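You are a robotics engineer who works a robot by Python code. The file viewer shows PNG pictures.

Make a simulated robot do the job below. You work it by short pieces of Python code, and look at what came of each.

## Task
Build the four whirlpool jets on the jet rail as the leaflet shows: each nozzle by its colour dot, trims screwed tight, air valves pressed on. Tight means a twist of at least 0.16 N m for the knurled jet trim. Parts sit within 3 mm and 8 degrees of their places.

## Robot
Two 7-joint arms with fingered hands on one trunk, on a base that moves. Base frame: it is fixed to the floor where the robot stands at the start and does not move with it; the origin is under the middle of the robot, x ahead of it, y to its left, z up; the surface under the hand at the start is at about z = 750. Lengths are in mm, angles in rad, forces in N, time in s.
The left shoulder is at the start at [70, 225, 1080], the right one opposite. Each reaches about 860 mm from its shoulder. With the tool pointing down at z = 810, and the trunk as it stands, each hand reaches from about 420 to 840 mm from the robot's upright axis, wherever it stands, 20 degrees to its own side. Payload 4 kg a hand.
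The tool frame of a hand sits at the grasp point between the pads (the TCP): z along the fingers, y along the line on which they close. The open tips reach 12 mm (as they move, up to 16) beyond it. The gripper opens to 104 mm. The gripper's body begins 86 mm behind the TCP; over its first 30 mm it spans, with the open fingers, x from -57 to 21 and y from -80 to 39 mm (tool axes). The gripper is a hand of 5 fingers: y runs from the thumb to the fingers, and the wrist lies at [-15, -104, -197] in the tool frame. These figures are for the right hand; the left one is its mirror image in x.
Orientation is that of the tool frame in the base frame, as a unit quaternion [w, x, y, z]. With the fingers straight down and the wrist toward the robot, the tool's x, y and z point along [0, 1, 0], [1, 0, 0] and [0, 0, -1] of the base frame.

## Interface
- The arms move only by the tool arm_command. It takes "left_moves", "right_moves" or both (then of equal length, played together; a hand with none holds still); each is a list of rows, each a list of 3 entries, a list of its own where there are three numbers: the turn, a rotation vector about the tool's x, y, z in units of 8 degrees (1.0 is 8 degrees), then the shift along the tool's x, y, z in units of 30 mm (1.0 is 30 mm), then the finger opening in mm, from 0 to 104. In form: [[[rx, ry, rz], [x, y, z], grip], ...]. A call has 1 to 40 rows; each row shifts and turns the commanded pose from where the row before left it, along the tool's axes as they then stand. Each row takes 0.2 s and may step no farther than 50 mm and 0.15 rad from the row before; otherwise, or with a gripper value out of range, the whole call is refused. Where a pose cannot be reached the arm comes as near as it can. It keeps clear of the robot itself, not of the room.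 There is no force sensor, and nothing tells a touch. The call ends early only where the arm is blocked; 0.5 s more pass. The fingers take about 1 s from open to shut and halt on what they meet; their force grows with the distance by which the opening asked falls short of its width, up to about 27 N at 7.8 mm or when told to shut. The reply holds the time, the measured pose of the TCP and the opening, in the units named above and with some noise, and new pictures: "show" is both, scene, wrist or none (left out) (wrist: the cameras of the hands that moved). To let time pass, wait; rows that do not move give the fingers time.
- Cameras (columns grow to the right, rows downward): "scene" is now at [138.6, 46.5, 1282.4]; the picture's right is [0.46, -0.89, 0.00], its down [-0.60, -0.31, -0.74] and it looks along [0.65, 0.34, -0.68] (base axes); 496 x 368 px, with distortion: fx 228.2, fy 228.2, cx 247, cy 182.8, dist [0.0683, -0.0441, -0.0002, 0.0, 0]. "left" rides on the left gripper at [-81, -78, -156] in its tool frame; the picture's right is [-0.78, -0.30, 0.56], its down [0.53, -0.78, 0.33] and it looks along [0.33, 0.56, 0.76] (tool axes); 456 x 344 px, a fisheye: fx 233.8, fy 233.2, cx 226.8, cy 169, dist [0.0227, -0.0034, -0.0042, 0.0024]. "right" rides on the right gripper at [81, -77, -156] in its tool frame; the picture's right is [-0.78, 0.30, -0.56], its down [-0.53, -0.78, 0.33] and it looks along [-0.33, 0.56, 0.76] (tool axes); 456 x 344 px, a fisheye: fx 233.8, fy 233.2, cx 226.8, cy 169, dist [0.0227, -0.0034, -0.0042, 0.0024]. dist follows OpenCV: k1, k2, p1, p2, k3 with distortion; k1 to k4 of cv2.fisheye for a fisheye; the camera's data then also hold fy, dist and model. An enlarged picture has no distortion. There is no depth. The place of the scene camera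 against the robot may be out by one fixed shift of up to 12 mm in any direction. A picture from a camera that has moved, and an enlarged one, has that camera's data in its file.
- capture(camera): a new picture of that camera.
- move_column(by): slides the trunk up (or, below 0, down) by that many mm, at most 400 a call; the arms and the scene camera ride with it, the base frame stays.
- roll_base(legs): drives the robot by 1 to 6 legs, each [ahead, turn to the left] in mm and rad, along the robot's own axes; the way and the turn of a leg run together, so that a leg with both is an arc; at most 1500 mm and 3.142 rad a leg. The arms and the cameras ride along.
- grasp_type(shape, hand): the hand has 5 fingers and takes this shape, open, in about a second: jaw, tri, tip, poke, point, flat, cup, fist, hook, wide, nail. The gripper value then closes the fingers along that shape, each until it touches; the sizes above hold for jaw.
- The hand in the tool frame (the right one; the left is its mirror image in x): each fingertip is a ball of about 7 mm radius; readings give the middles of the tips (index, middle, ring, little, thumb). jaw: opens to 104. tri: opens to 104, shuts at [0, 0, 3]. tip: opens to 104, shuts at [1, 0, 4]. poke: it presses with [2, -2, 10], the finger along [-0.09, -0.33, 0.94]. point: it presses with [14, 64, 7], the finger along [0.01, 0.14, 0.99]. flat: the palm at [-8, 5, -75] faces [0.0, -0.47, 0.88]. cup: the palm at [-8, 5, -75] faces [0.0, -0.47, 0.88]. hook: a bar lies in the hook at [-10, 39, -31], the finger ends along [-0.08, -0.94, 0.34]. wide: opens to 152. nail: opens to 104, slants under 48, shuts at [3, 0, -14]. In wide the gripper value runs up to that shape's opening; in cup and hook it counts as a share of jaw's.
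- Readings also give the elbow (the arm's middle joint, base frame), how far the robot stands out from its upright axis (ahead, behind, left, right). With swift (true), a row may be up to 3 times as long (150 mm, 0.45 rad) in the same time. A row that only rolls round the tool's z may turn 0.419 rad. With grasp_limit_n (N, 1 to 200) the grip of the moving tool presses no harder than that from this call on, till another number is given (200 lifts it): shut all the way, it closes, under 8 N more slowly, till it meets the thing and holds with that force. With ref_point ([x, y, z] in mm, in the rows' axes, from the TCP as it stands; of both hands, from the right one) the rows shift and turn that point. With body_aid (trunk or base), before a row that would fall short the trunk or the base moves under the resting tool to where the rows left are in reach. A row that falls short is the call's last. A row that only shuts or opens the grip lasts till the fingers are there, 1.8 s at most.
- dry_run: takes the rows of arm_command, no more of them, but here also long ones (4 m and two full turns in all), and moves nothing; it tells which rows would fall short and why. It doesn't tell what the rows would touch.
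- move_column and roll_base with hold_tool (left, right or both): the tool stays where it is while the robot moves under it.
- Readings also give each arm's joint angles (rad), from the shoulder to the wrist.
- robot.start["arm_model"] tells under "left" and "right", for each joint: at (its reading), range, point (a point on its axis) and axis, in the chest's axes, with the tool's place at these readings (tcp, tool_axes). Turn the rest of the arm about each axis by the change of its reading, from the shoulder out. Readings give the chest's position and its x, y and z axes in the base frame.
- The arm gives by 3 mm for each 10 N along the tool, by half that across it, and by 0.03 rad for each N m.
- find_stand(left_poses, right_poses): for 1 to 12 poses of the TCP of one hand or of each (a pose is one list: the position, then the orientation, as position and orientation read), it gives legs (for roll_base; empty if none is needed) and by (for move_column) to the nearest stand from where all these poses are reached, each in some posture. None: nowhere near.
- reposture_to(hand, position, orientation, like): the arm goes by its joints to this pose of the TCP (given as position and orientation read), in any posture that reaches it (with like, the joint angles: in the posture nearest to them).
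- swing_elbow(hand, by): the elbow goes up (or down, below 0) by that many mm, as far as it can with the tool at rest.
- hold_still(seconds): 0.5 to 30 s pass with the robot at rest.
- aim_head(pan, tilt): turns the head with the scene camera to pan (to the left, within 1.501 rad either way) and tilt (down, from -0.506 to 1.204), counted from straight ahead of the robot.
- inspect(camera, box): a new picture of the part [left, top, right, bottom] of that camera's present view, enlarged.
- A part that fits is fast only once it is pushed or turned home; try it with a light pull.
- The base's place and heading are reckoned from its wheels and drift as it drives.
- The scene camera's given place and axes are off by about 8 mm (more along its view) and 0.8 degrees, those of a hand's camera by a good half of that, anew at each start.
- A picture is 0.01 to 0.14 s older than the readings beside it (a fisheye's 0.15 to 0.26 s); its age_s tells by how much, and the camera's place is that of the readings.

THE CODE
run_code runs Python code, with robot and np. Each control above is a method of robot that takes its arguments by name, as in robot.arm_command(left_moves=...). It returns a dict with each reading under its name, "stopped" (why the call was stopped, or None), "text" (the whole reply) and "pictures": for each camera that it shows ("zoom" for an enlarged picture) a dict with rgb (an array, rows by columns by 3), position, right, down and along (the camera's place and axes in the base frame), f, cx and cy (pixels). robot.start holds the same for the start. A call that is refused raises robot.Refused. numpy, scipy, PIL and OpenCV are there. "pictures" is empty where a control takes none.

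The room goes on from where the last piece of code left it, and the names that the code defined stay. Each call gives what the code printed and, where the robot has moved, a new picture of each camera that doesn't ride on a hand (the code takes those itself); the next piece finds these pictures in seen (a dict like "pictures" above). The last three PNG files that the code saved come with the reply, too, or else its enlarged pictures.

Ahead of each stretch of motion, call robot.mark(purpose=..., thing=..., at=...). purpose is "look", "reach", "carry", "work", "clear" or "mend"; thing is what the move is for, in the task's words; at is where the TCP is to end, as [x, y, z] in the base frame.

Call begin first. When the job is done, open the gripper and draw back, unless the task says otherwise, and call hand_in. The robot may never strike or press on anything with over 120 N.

Request:
begin()

```text
The code runs in /workdir/runs/start0.
time: 0.0
left_position: [330.9, 466.7, 1054.4]
left_orientation: [0.0, 0.707, 0.707, 0.0]
left_grip_width: 103.9
left_shape: jaw
left_fingertips: [[-6.3, 58.2, 2.9], [12.2, 59.5, 4.3], [28.2, 60.0, 0.0], [43.4, 56.6, -18.6], [0.5, -58.4, 1.9]]
left_joint angles: [-0.04, 1.234, 1.037, 2.126, 1.51, -1.976, 0.283]
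left_elbow: [74.9, 542.6, 985.8]
right_position: [506.4, 54.0, 1093.3]
right_orientation: [0.0, 0.707, 0.707, 0.0]
right_grip_width: 103.5
right_shape: jaw
right_fingertips: [[5.8, 58.5, 2.8], [-10.5, 59.4, 3.7], [-27.8, 59.1, 0.6], [-42.9, 56.9, -19.3], [0.7, -58.8, 1.9]]
right_joint angles: [1.97, 0.164, -1.37, 1.606, -1.81, 1.735, -1.744]
right_elbow: [368.5, -258.0, 1210.2]
trunk travel left (down, up): [-575.0, 365.0]
robot x, y, heading: [0.3, 1.9, 0.004]
stands out: [582.0, 270.0, 608.0, 321.0]
chest position: [0.8, 0.2, 1079.8]
chest axes: [[1.0, 0.0, -0.0001], [0.0, 1.0, -0.0002], [0.0001, 0.0002, 1.0]]
head pan, tilt: [0.482, 0.742]
at 0 s; pictures: scene
```

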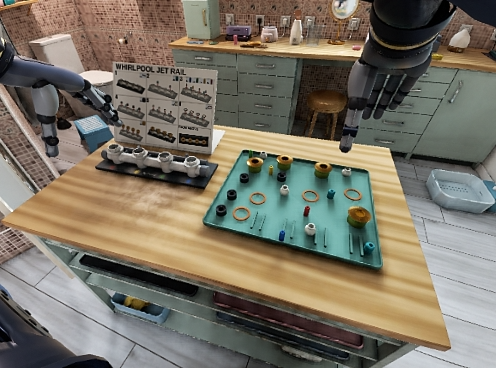

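```python
from PIL import Image
import json
print({k:v for k,v in robot.start.items() if k not in('pictures','text')})
print({k:v for k,v in robot.start['pictures']['scene'].items() if k!='rgb'})
r=robot.inspect(camera='scene',box=[105,55,225,160])
print(r['text'])
print({k:v for k,v in r['pictures']['zoom'].items() if k!='rgb'}, r['pictures']['zoom']['rgb'].shape)
Image.fromarray(r['pictures']['zoom']['rgb']).save('a.png')
r=robot.inspect(camera='scene',box=[90,125,225,200])
Image.fromarray(r['pictures']['zoom']['rgb']).save('b.png')
r=robot.inspect(camera='scene',box=[195,135,395,280])
Image.fromarray(r['pictures']['zoom']['rgb']).save('c.png')
```

```text
{'stopped': None, 'time': 0.0, 'left_position': [330.9, 466.7, 1054.4], 'left_orientation': [0.0, 0.707, 0.707, 0.0], 'left_grip_width': 103.9, 'left_shape': 'jaw', 'left_fingertips': [[-6.3, 58.2, 2.9], [12.2, 59.5, 4.3], [28.2, 60.0, 0.0], [43.4, 56.6, -18.6], [0.5, -58.4, 1.9]], 'left_joint angles': [-0.04, 1.234, 1.037, 2.126, 1.51, -1.976, 0.283], 'left_elbow': [74.9, 542.6, 985.8], 'right_position': [506.4, 54.0, 1093.3], 'right_orientation': [0.0, 0.707, 0.707, 0.0], 'right_grip_width': 103.5, 'right_shape': 'jaw', 'right_fingertips': [[5.8, 58.5, 2.8], [-10.5, 59.4, 3.7], [-27.8, 59.1, 0.6], [-42.9, 56.9, -19.3], [0.7, -58.8, 1.9]], 'right_joint angles': [1.97, 0.164, -1.37, 1.606, -1.81, 1.735, -1.744], 'right_elbow': [368.5, -258.0, 1210.2], 'trunk travel left (down, up)': [-575.0, 365.0], 'robot x, y, heading': [0.3, 1.9, 0.004], 'stands out': [582.0, 270.0, 608.0, 321.0], 'chest position': [0.8, 0.2, 1079.8], 'chest axes': [[1.0, 0.0, -0.0001], [0.0, 1.0, -0.0002], [0.0001, 0.0002, 1.0]], 'head pan, tilt': [0.482, 0.742], 'arm_model': {'left': {'at': [-0.04067, 1.23447, 1.03707, 2.12581, 1.51041, -1.97659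, 0.28239], 'range': [[-1.15192, 2.96706], [-0.40143, 2.56563], [-2.56563, 2.56563], [0.03491, 2.51327], [-2.86234, 2.86234], [-2.00713, 2.00713], [-3.00197, 3.00197]], 'point': [[69.8, 154.8, 0.1], [69.8, 224.8, 0.1], [68.5, 318.2, -32.5], [76.3, 542.0, -92.8], [128.1, 535.6, -6.1], [226.5, 481.6, 172.3], [259.6, 481.6, 128.4]], 'axis': [[0.0, -1.0, -0.0002], [0.9992, 0.0, -0.0406], [0.0134, -0.9441, 0.3295], [0.8408, -0.1677, -0.5148], [-0.4671, 0.2562, -0.8463], [-0.2226, -0.9604, -0.1679], [-0.6019, -0.0001, 0.7986]], 'slides': [False, False, False, False, False, False, False], 'tcp': [331.0, 466.6, -24.9], 'tool_axes': [[0.0001, 1.0, 0.0002], [1.0, -0.0001, 0.0001], [0.0001, 0.0002, -1.0]]}, 'right': {'at': [1.97048, 0.16336, -1.37043, 1.60518, -1.80991, 1.73468, -1.74341], 'range': [[-1.15192, 2.96706], [-0.40143, 2.56563], [-2.56563, 2.56563], [0.03491, 2.51327], [-2.86234, 2.86234], [-2.00713, 2.00713], [-3.00197, 3.00197]], 'point': [[69.8, -155.2, 0.0], [69.8, -225.2, 0.0], [159.8, -241.3, 38.0], [371.2, -259.6, 131.7], [393.2, -165.7, 162.5], [401.2, 39.1, 211.5], [434.2, 39.1, 167.5]], 'axis': [[0.0, -1.0, -0.0002], [0.3892, 0.0002, -0.9212], [0.9089, -0.1627, 0.384], [-0.4112, -0.1965, 0.8901], [0.038, 0.9719, 0.2322], [-0.7874, 0.1722, -0.5919], [0.6008, -0.0003, -0.7994]], 'slides': [False, False, False, False, False, False, False], 'tcp': [505.4, 54.1, 14.1], 'tool_axes': [[0.0006, 1.0, 0.0], [1.0, -0.0006, -0.0013], [-0.0013, 0.0, -1.0]]}}}
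{'position': array([ 138.6,   46.5, 1282.4]), 'right': array([ 4.630e-01, -8.864e-01,  1.000e-04]), 'down': array([-0.5985, -0.3127, -0.7375]), 'along': array([ 0.6538,  0.3414, -0.6753]), 'f': 228.2, 'cx': 247.0, 'cy': 182.8, 'fy': 228.2, 'dist': array([ 0.0683, -0.0441, -0.0002,  0.    ,  0.    ]), 'model': 'radial', 'age_s': 0.032}
3.57 times; it has an f, cx and cy of its own
{'position': array([ 138.6,   46.5, 1282.4]), 'right': array([ 4.630e-01, -8.864e-01,  1.000e-04]), 'down': array([-0.5985, -0.3127, -0.7375]), 'along': array([ 0.6538,  0.3414, -0.6753]), 'f': 814.9, 'cx': 535.1, 'cy': 448.5, 'age_s': 0.032} (369, 496, 3)
at 0 s; pictures: a.png, b.png, c.png
```

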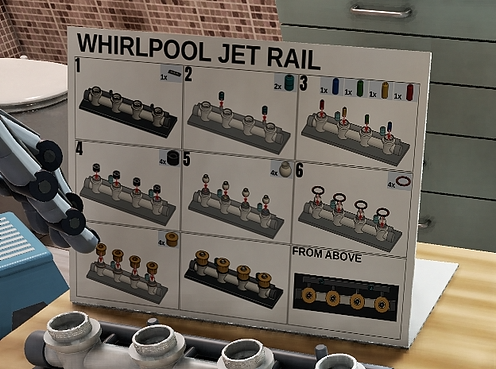

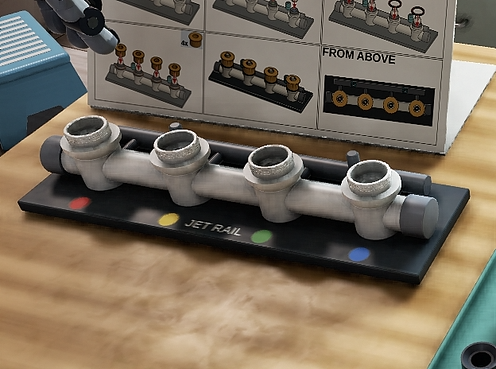

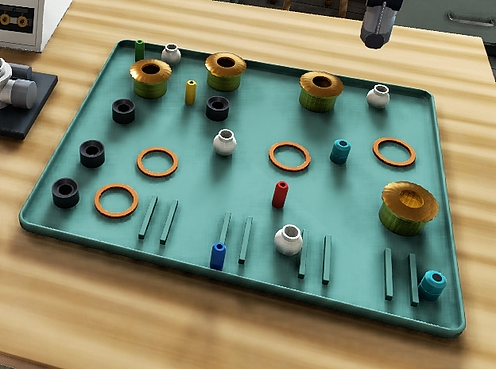

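```python
def zoom(box,name,cam='scene',scale=2):
    r=robot.inspect(camera=cam,box=box)
    p=r['pictures']['zoom']
    im=Image.fromarray(p['rgb'])
    if scale!=1: im=im.resize((im.width*scale,im.height*scale),Image.LANCZOS)
    im.save(name)
    return p
zoom([112,66,182,118],'a.png');zoom([150,68,220,120],'b.png');zoom([112,100,182,152],'c.png')
```

```text
at 0 s; pictures: a.png, b.png, c.png
```

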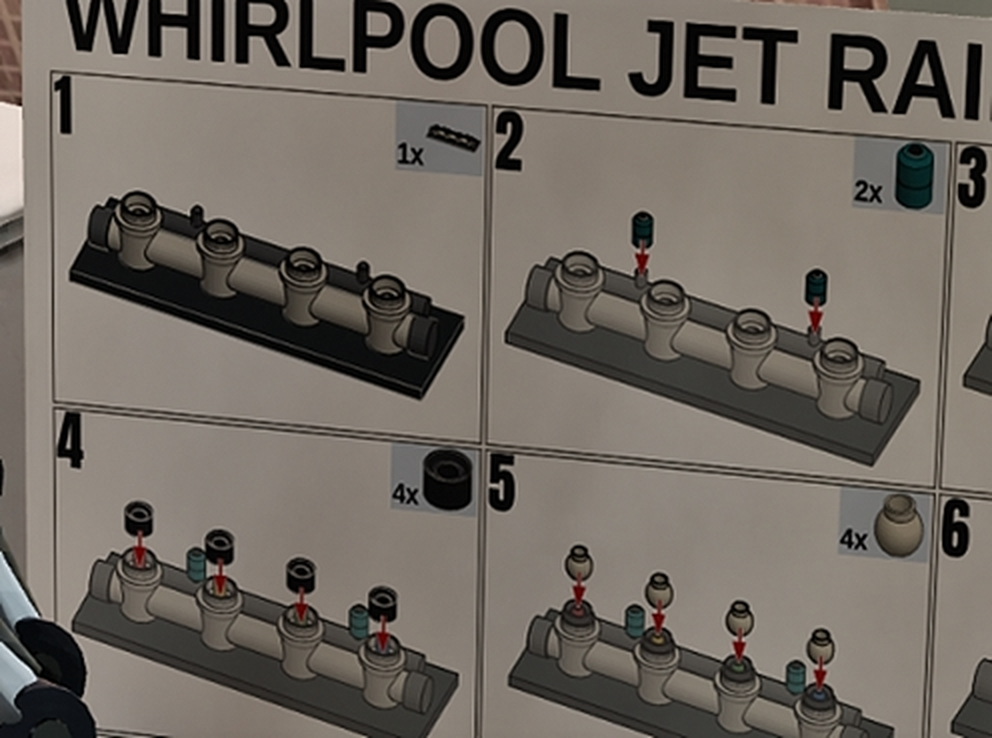

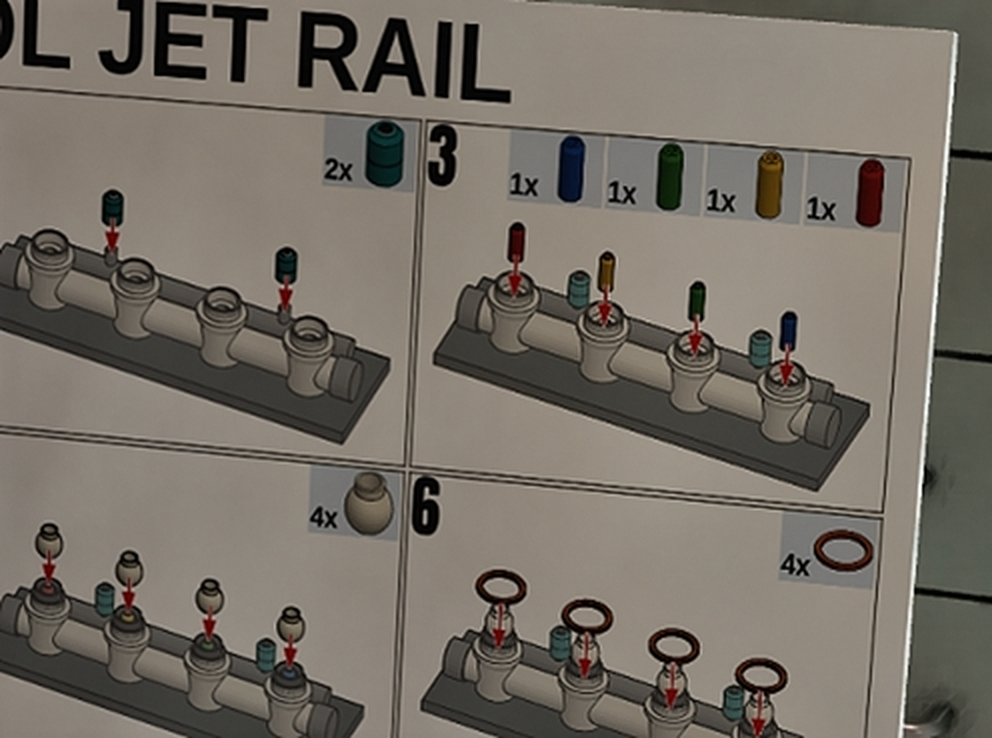

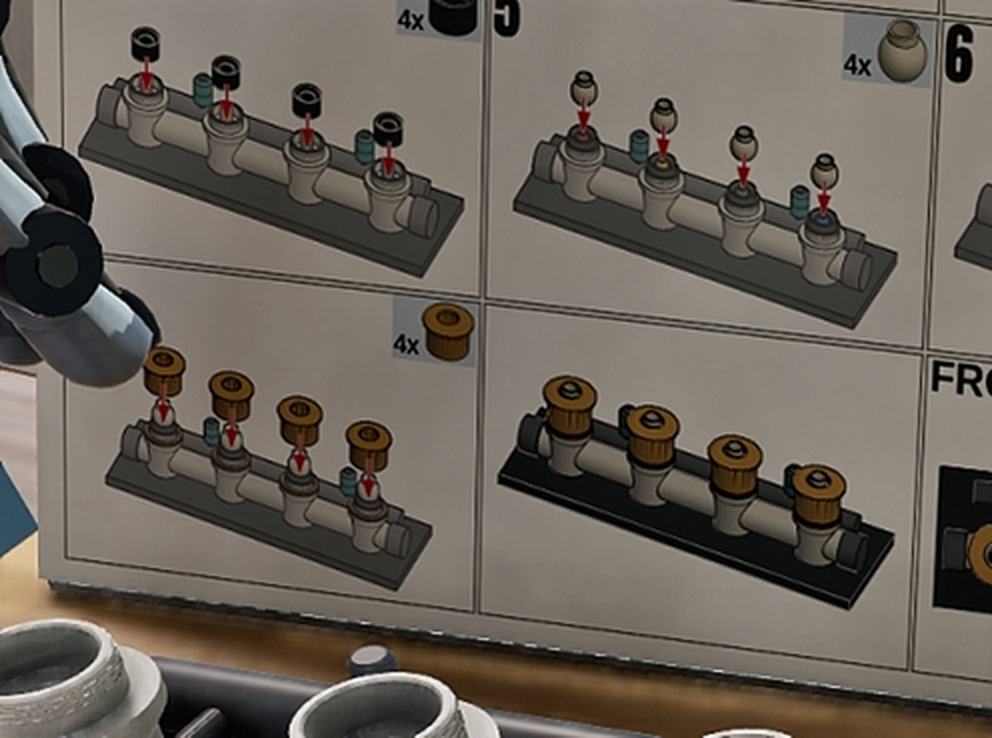

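```python
zoom([150,100,220,152],'a.png');zoom([95,132,165,184],'b.png');zoom([145,140,215,192],'c.png')
```

```text
at 0 s; pictures: a.png, b.png, c.png
```

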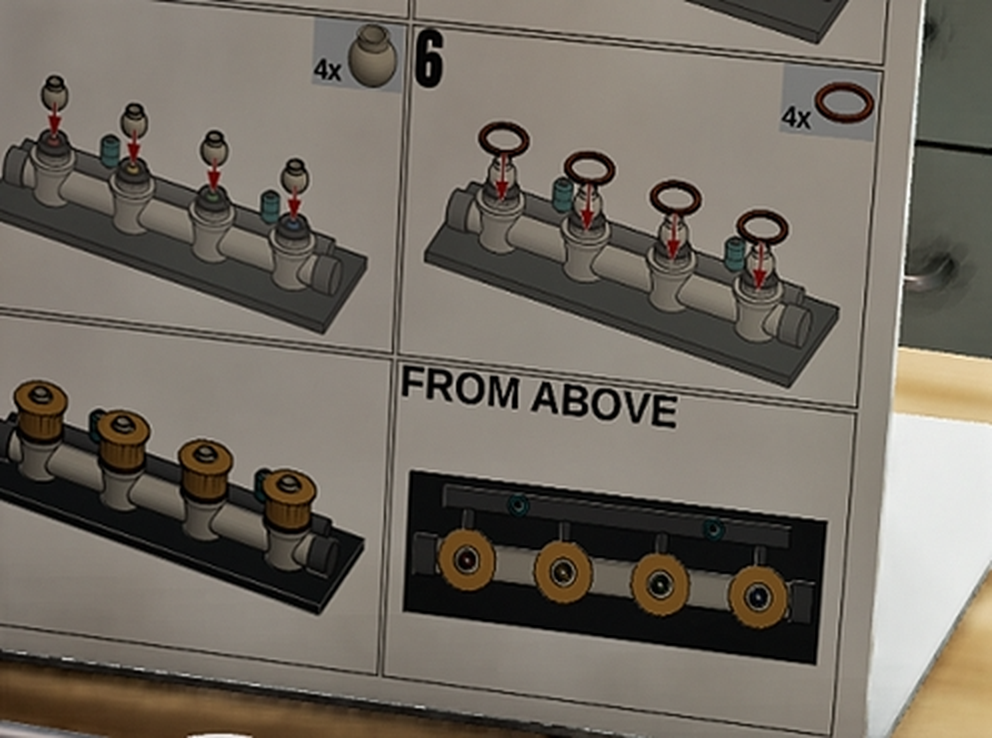

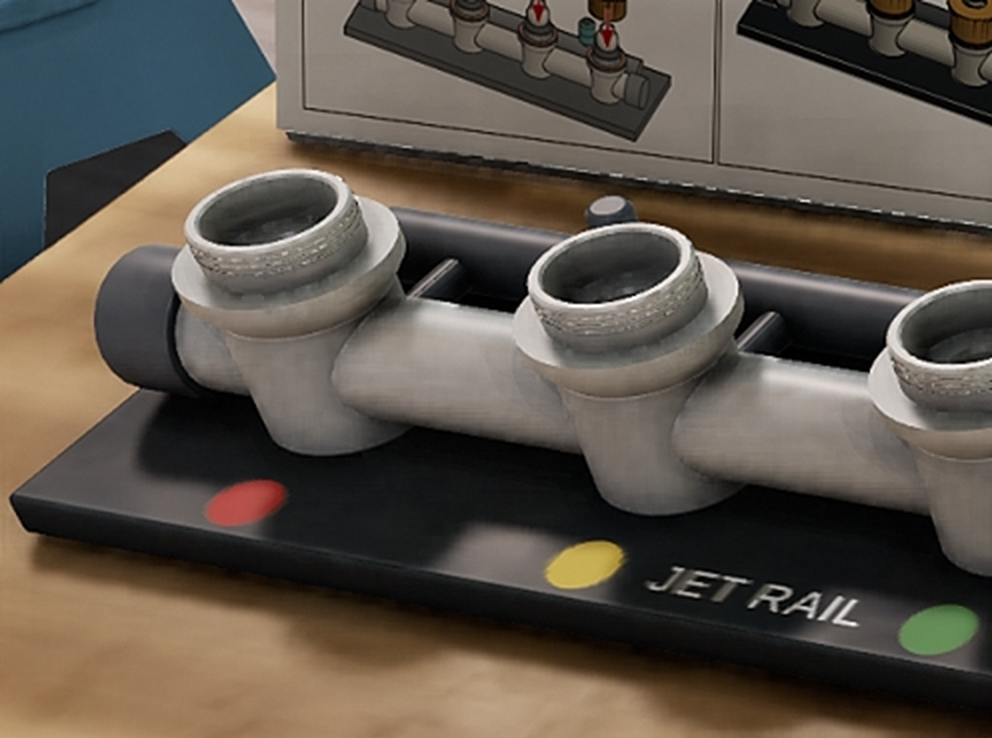

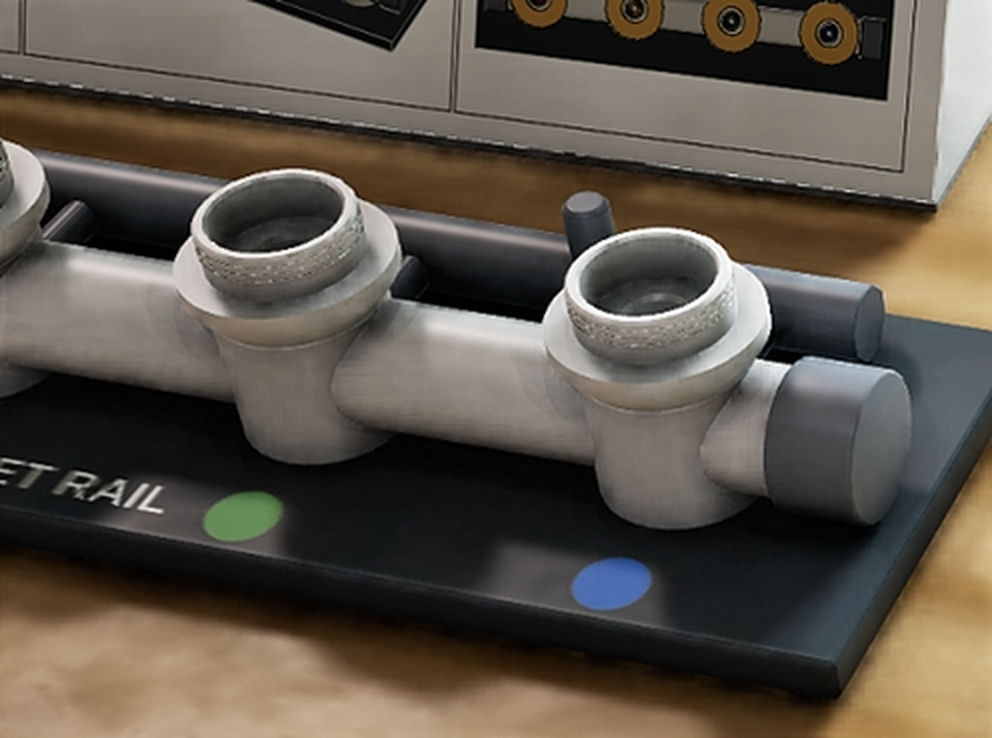

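```python
zoom([225,142,305,202],'a.png');zoom([205,180,285,240],'b.png');zoom([300,155,380,215],'c.png')
```

```text
at 0 s; pictures: a.png, b.png, c.png
```

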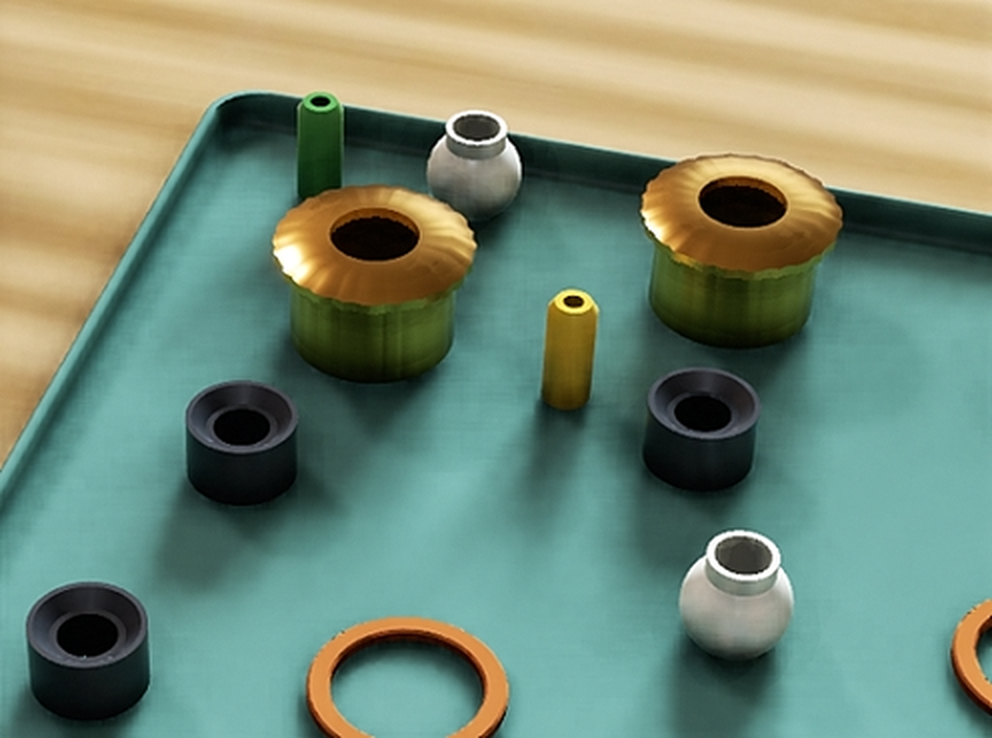

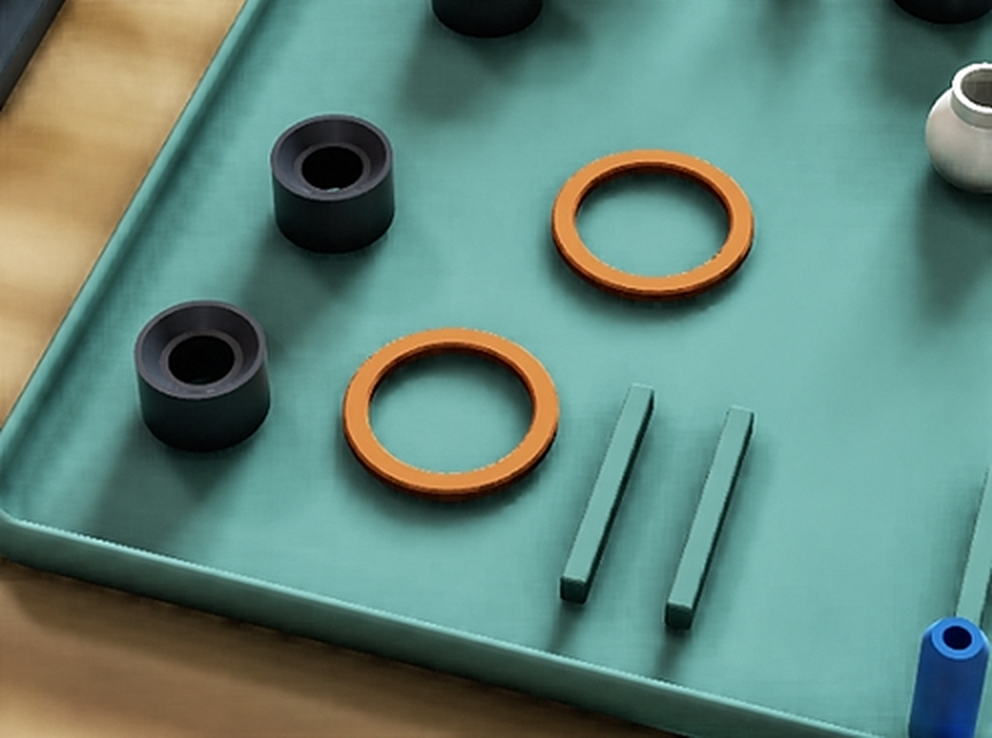

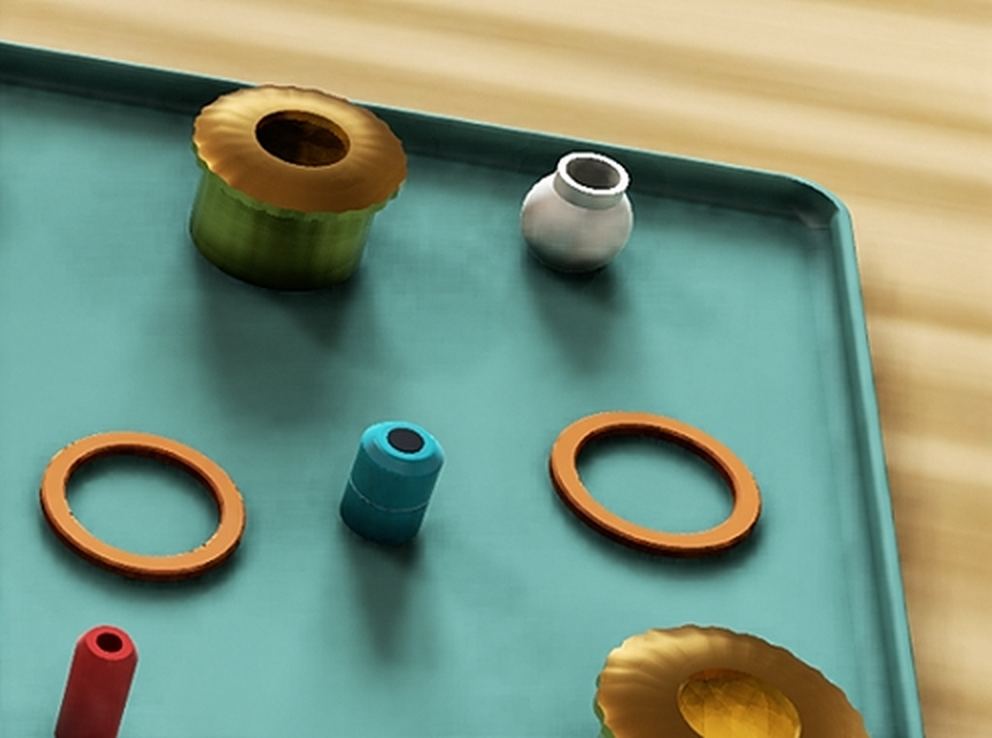

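```python
zoom([265,195,345,255],'a.png');zoom([315,200,395,272],'b.png')
r=robot.capture(camera='right');pr=r['pictures']['right']
l=robot.capture(camera='left');pl=l['pictures']['left']
Image.fromarray(np.hstack([pl['rgb'],pr['rgb']])).resize((1824,688),Image.LANCZOS).save('c.png')
print({k:v for k,v in pr.items() if k!='rgb'})
```

```text
{'position': array([ 428.8,  135.9, 1249.5]), 'right': array([ 0.2959, -0.776 ,  0.5569]), 'down': array([-0.7781, -0.534 , -0.3307]), 'along': array([ 0.5541, -0.3355, -0.7619]), 'f': 233.8, 'cx': 226.8, 'cy': 169.0, 'fy': 233.2, 'dist': array([ 0.0227, -0.0034, -0.0042,  0.0024]), 'model': 'fisheye', 'age_s': 0.208}
at 0 s; pictures: a.png, b.png, c.png
```

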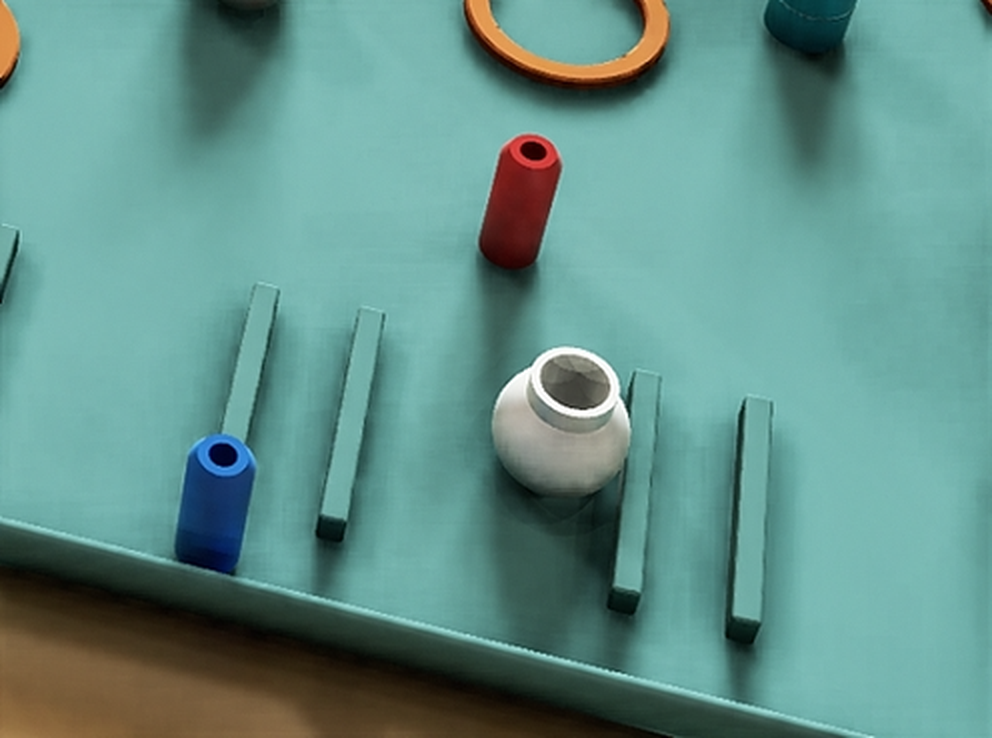

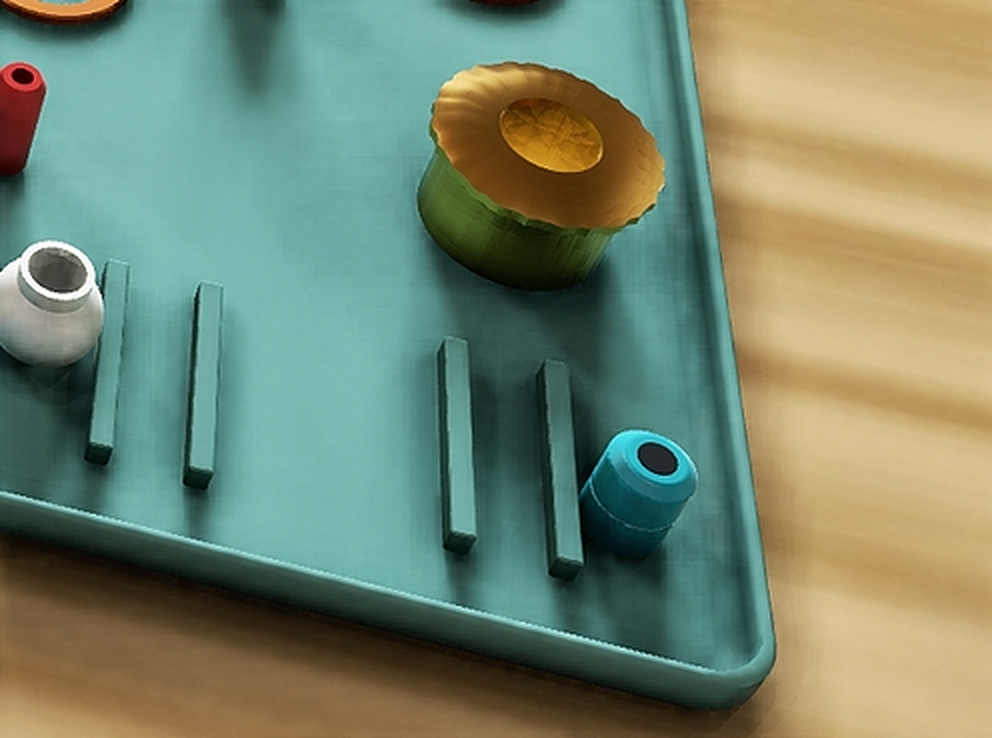

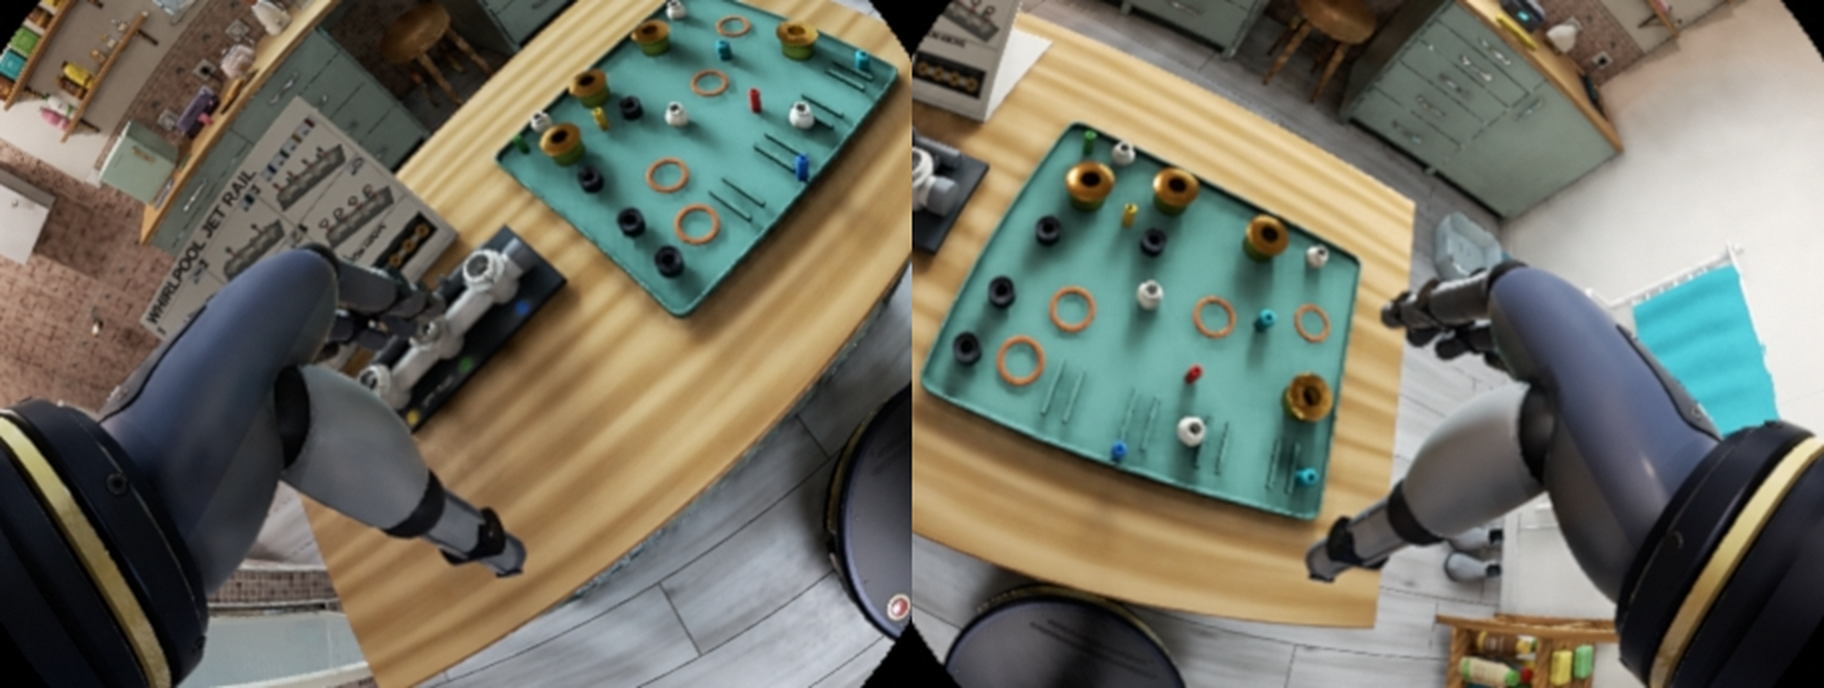

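```python
import cv2
from scipy.spatial.transform import Rotation as Rot
from scipy.optimize import least_squares
from PIL import ImageDraw
np.set_printoptions(precision=2,suppress=True,linewidth=160)
def camR(p):
    R=np.array([p['right'],p['down'],p['along']],float).T
    U,_,Vt=np.linalg.svd(R); return U@Vt
def ray(p,u,v):
    fy=p.get('fy',p['f']); K=np.array([[p['f'],0,p['cx']],[0,fy,p['cy']],[0,0,1.]])
    pt=np.array([[[u,v]]],float)
    if p.get('model')=='fisheye': x=cv2.fisheye.undistortPoints(pt,K,np.array(p['dist'],float))[0,0]
    elif 'dist' in p: x=cv2.undistortPoints(pt,K,np.array(p['dist'],float))[0,0]
    else: x=[(u-p['cx'])/p['f'],(v-p['cy'])/fy]
    d=camR(p)@np.array([x[0],x[1],1.]); return np.array(p['position'],float),d/np.linalg.norm(d)
def proj(p,X):
    X=np.atleast_2d(np.array(X,float)); c=(X-np.array(p['position']))@camR(p)
    fy=p.get('fy',p['f']); K=np.array([[p['f'],0,p['cx']],[0,fy,p['cy']],[0,0,1.]])
    if p.get('model')=='fisheye': o=cv2.fisheye.projectPoints(c[:,None,:],np.zeros(3),np.zeros(3),K,np.array(p['dist'],float))[0][:,0]
    elif 'dist' in p: o=cv2.projectPoints(c,np.zeros(3),np.zeros(3),K,np.array(p['dist'],float))[0][:,0]
    else: o=np.c_[c[:,0]/c[:,2]*p['f']+p['cx'],c[:,1]/c[:,2]*fy+p['cy']]
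    return o
def onz(p,u,v,z):
    o,d=ray(p,u,v); return o+d*(z-o[2])/d[2]
def tri(rays):
    A=np.zeros((3,3));b=np.zeros(3)
    for o,d in rays:
        M=np.eye(3)-np.outer(d,d);A+=M;b+=M@o
    X=np.linalg.solve(A,b)
    return X,[np.linalg.norm(np.cross(X-o,d)) for o,d in rays]
S0=robot.capture(camera='scene')['pictures']['scene']
Z={}
def zz(key,box,cam,name=None,scale=2):
    p=zoom(box,name or 'tmp_.jpg',cam,scale); Z[key]=p; return p
p=zz('R1',[0,50,130,150],'right','a.png');print({k:v for k,v in p.items() if k!='rgb'},p['rgb'].shape)
p=zz('R2',[110,90,240,190],'right','b.png');print({k:v for k,v in p.items() if k!='rgb'})
p=zz('L1',[165,100,295,220],'left','c.png');print({k:v for k,v in p.items() if k!='rgb'})
```

```text
{'position': array([ 428.8,  135.9, 1249.5]), 'right': array([ 0.3 , -0.78,  0.56]), 'down': array([-0.78, -0.53, -0.33]), 'along': array([ 0.55, -0.34, -0.76]), 'f': 380.6, 'cx': 622.8, 'cy': 408.1, 'age_s': 0.208} (456, 456, 3)
{'position': array([ 428.8,  135.9, 1249.5]), 'right': array([ 0.3 , -0.78,  0.56]), 'down': array([-0.78, -0.53, -0.33]), 'along': array([ 0.55, -0.34, -0.76]), 'f': 731.2, 'cx': 413.0, 'cy': 332.0, 'age_s': 0.208}
{'position': array([ 254.4,  386. , 1212.2]), 'right': array([-0.3 , -0.78, -0.56]), 'down': array([-0.78,  0.53, -0.33]), 'along': array([ 0.56,  0.33, -0.76]), 'f': 777.5, 'cx': 215.9, 'cy': 260.8, 'age_s': 0.205}
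at 0 s; pictures: a.png, b.png, c.png
```

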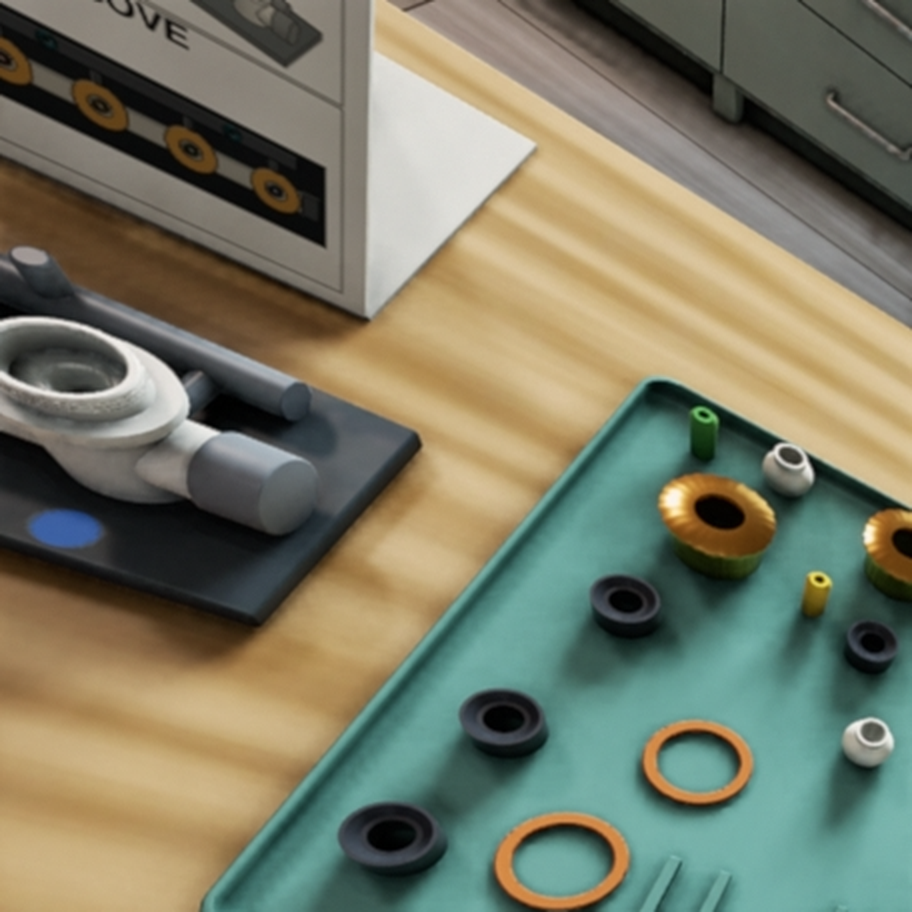

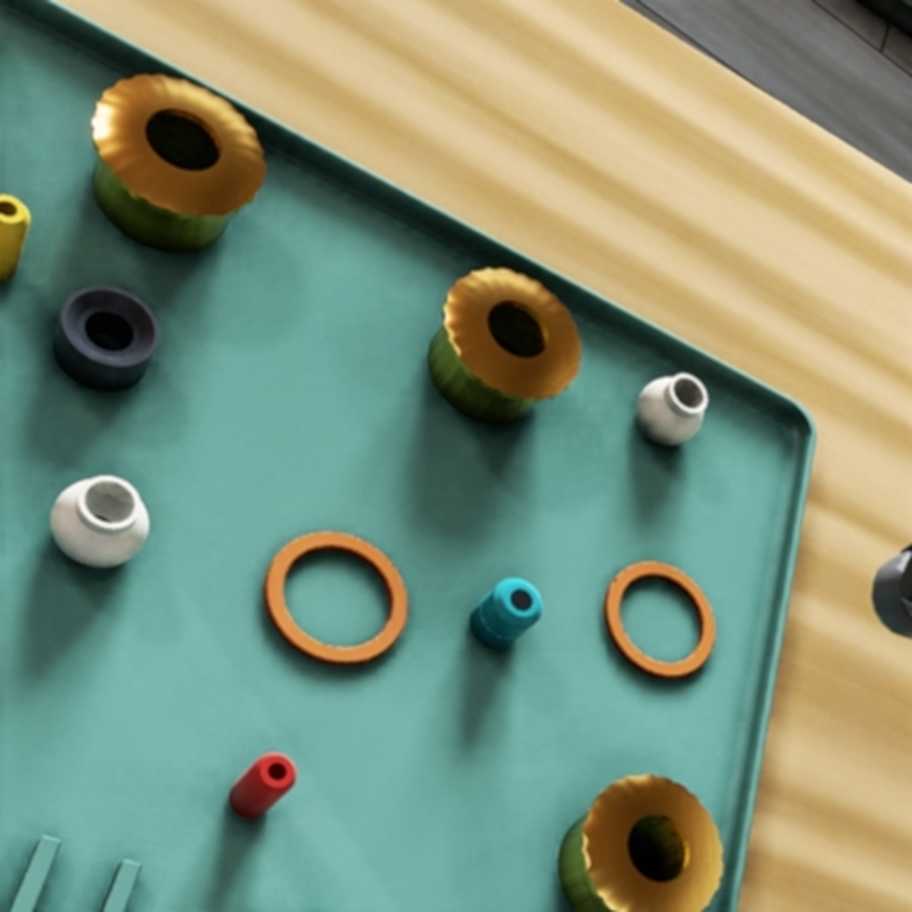

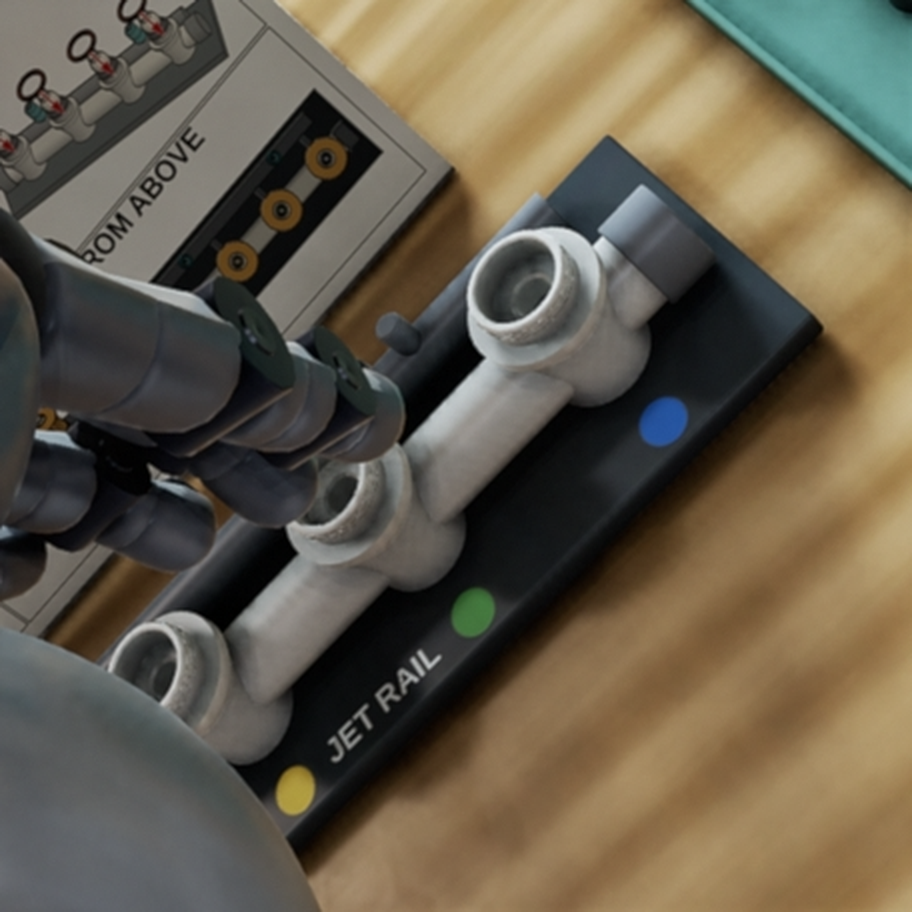

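```python
pz=robot.inspect(camera='scene',box=[195,135,395,280])['pictures']['zoom']
pix=dict(ngreen=(140,43),ball1=(171,47),trim1=(150,69),trim2=(226,62),trim3=(322,81),ball2=(381,89),nyellow=(191,83),seat1=(123,106),seat2=(217,102),seat3=(91,149),seat4=(65,187),ball3=(225,135),gas1=(157,161),gas2=(116,200),gas3=(290,156),gas4=(394,152),valve1=(343,144),nred=(282,185),trim4=(414,199),ball4=(291,232),nblue=(218,247),valve2=(436,278))
man={'ngreen':('R1',(702,414)),'ball1':('R1',(791,456)),'trim1':('R1',(720,511)),'nyellow':('R1',(819,579)),'seat1':('R1',(625,599)),'seat3':('R1',(503,716)),'seat4':('R1',(392,832)),'gas1':('R1',(698,761)),'gas2':('R1',(562,860)),
'trim2':('R2',(182,140)),'trim3':('R2',(517,329)),'ball2':('R2',(689,393)),'seat2':('R2',(108,326)),'ball3':('R2',(110,502)),'gas3':('R2',(337,597)),'gas4':('R2',(660,618)),'valve1':('R2',(520,599)),'nred':('R2',(276,771)),'trim4':('R2',(660,849))}
P0={}
for k,(c,uv) in man.items():
    X,e=tri([ray(pz,*pix[k]),ray(Z[c],uv[0]/2-.25,uv[1]/2-.25)]);P0[k]=X;print(k,X,np.array(e))
for k,z in dict(ball4=P0['ball3'][2],nblue=P0['nred'][2],valve2=P0['valve1'][2]).items(): P0[k]=onz(pz,*pix[k],z);print(k,P0[k])
pb=robot.inspect(camera='scene',box=[90,125,225,200])['pictures']['zoom']
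for k,a,b in [('blue',(369,172),(516,281)),('bdot',(359,254),(663,421)),('gdot',(261,237),(473,612)),('ydot',(169,219),(295,790)),('stub2',(353,154),(389,326))]:
    X,e=tri([ray(pb,*a),ray(Z['L1'],b[0]/2-.25,b[1]/2-.25)]);P0[k]=X;print(k,X,np.array(e))
```

```text
ngreen [781.64 368.3  788.72] [2.15 2.15]
ball1 [798.13 323.57 785.14] [1.17 1.17]
trim1 [728.77 323.76 790.12] [0.3 0.3]
nyellow [729.2  261.73 787.56] [1.06 1.06]
seat1 [654.39 326.47 776.47] [0.59 0.59]
seat3 [567.84 324.37 771.76] [1.84 1.84]
seat4 [498.86 318.11 772.65] [2.63 2.63]
gas1 [601.17 249.83 756.08] [0.24 0.24]
gas2 [522.86 265.24 753.93] [1.1 1.1]
trim2 [791.54 235.74 791.59] [2.3 2.3]
trim3 [816.37 104.64 786.69] [3.45 3.45]
ball2 [858.15  28.42 770.39] [3.7 3.7]
seat2 [718.37 218.19 778.35] [0.99 0.99]
ball3 [662.93 184.9  778.08] [0.17 0.17]
gas3 [692.4  106.28 750.38] [2.43 2.43]
gas4 [770.93 -11.31 741.36] [3.76 3.76]
valve1 [721.99  50.76 771.13] [2.8 2.8]
nred [610.48  96.47 781.71] [0.83 0.83]
trim4 [660.56 -39.28 777.7 ] [3.99 3.99]
ball4 [553.31  67.99 778.08]
nblue [496.15 130.01 781.71]
valve2 [570.94 -78.63 771.13]
blue [597.6  495.13 826.59] [0.8 0.8]
bdot [556.65 485.87 766.74] [2.05 2.05]
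gdot [532.57 578.35 768.46] [2.29 2.29]
ydot [510.02 670.15 770.27] [1.58 1.58]
stub2 [643.34 555.78 797.35] [0.95 0.95]
at 0 s; pictures: 022_zoom.png, 023_zoom.png
```

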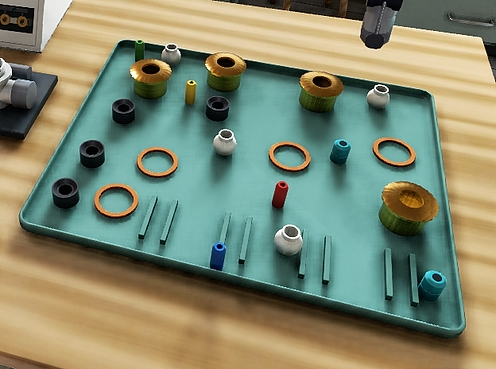

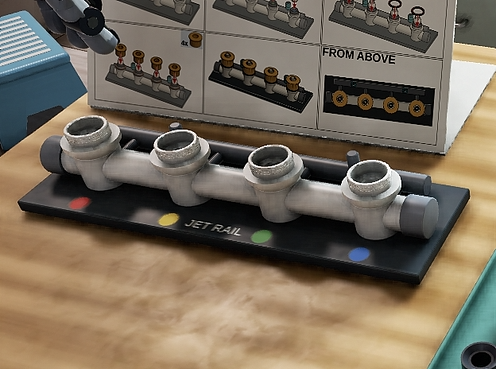

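```python
from scipy.ndimage import map_coordinates, gaussian_filter
def rect(p,c,half,res=0.25):
    n=int(round(2*half/res))+1; g=np.linspace(half,-half,n)
    XX,YY=np.meshgrid(g,g,indexing='ij')
    W=np.c_[c[0]+XX.ravel(),c[1]+YY.ravel(),np.full(n*n,c[2])]
    uv=proj(p,W).astype(np.float32).reshape(n,n,2)
    return cv2.remap(p['rgb'],uv[...,0],uv[...,1],cv2.INTER_CUBIC)
def look(cam,X,full=None,w=None):
    full=full or robot.capture(camera=cam)['pictures'][cam]
    u,v=proj(full,X)[0]; H,W=full['rgb'].shape[:2]
    w=w or (41 if cam=='scene' else 30); h=w*H/W if cam=='scene' else w
    if not(0<=u<W and 0<=v<H): return None
    u=np.clip(u,w,W-w);v=np.clip(v,h,H-h)
    return robot.inspect(camera=cam,box=[int(u-w),int(v-h),int(u+w),int(v+h)])['pictures']['zoom']
def sheet(ims,name,cols=6,labels=None,size=None):
    ims=[Image.fromarray(i) if isinstance(i,np.ndarray) else i for i in ims]
    if size: ims=[i.resize((size,int(size*i.height/i.width)),Image.LANCZOS) for i in ims]
    w=max(i.width for i in ims);h=max(i.height for i in ims);rows=-(-len(ims)//cols)
    S=Image.new('RGB',(w*min(cols,len(ims)),h*rows))
    for k,i in enumerate(ims):
        S.paste(i,(k%cols*w,k//cols*h))
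        if labels: ImageDraw.Draw(S).text((k%cols*w+3,k//cols*h+3),str(labels[k]),fill=(255,0,255))
    S.save(name)
u=(P0['ydot']-P0['bdot'])/2;u[2]=0
P0['green']=P0['blue']+u;P0['yellow']=P0['blue']+2*u;P0['red']=P0['blue']+3*u;P0['rdot']=P0['bdot']+3*u
P0['stub1']=P0['stub2']+2*u
full={c:robot.capture(camera=c)['pictures'][c] for c in('scene','left','right')}
V={}
for c in full:
    for k,X in P0.items():
        try: p=look(c,X,full[c])
        except Exception as e: p=None;print(c,k,e)
        if p is not None: V[c,k]=p
for c,n in zip(full,'abc'):
    ks=[k for k in P0 if (c,k) in V]
    sheet([rect(V[c,k],P0[k],40,0.4) for k in ks],n+'.png',7,ks)
```

```text
at 0 s; pictures: a.png, b.png, c.png
```

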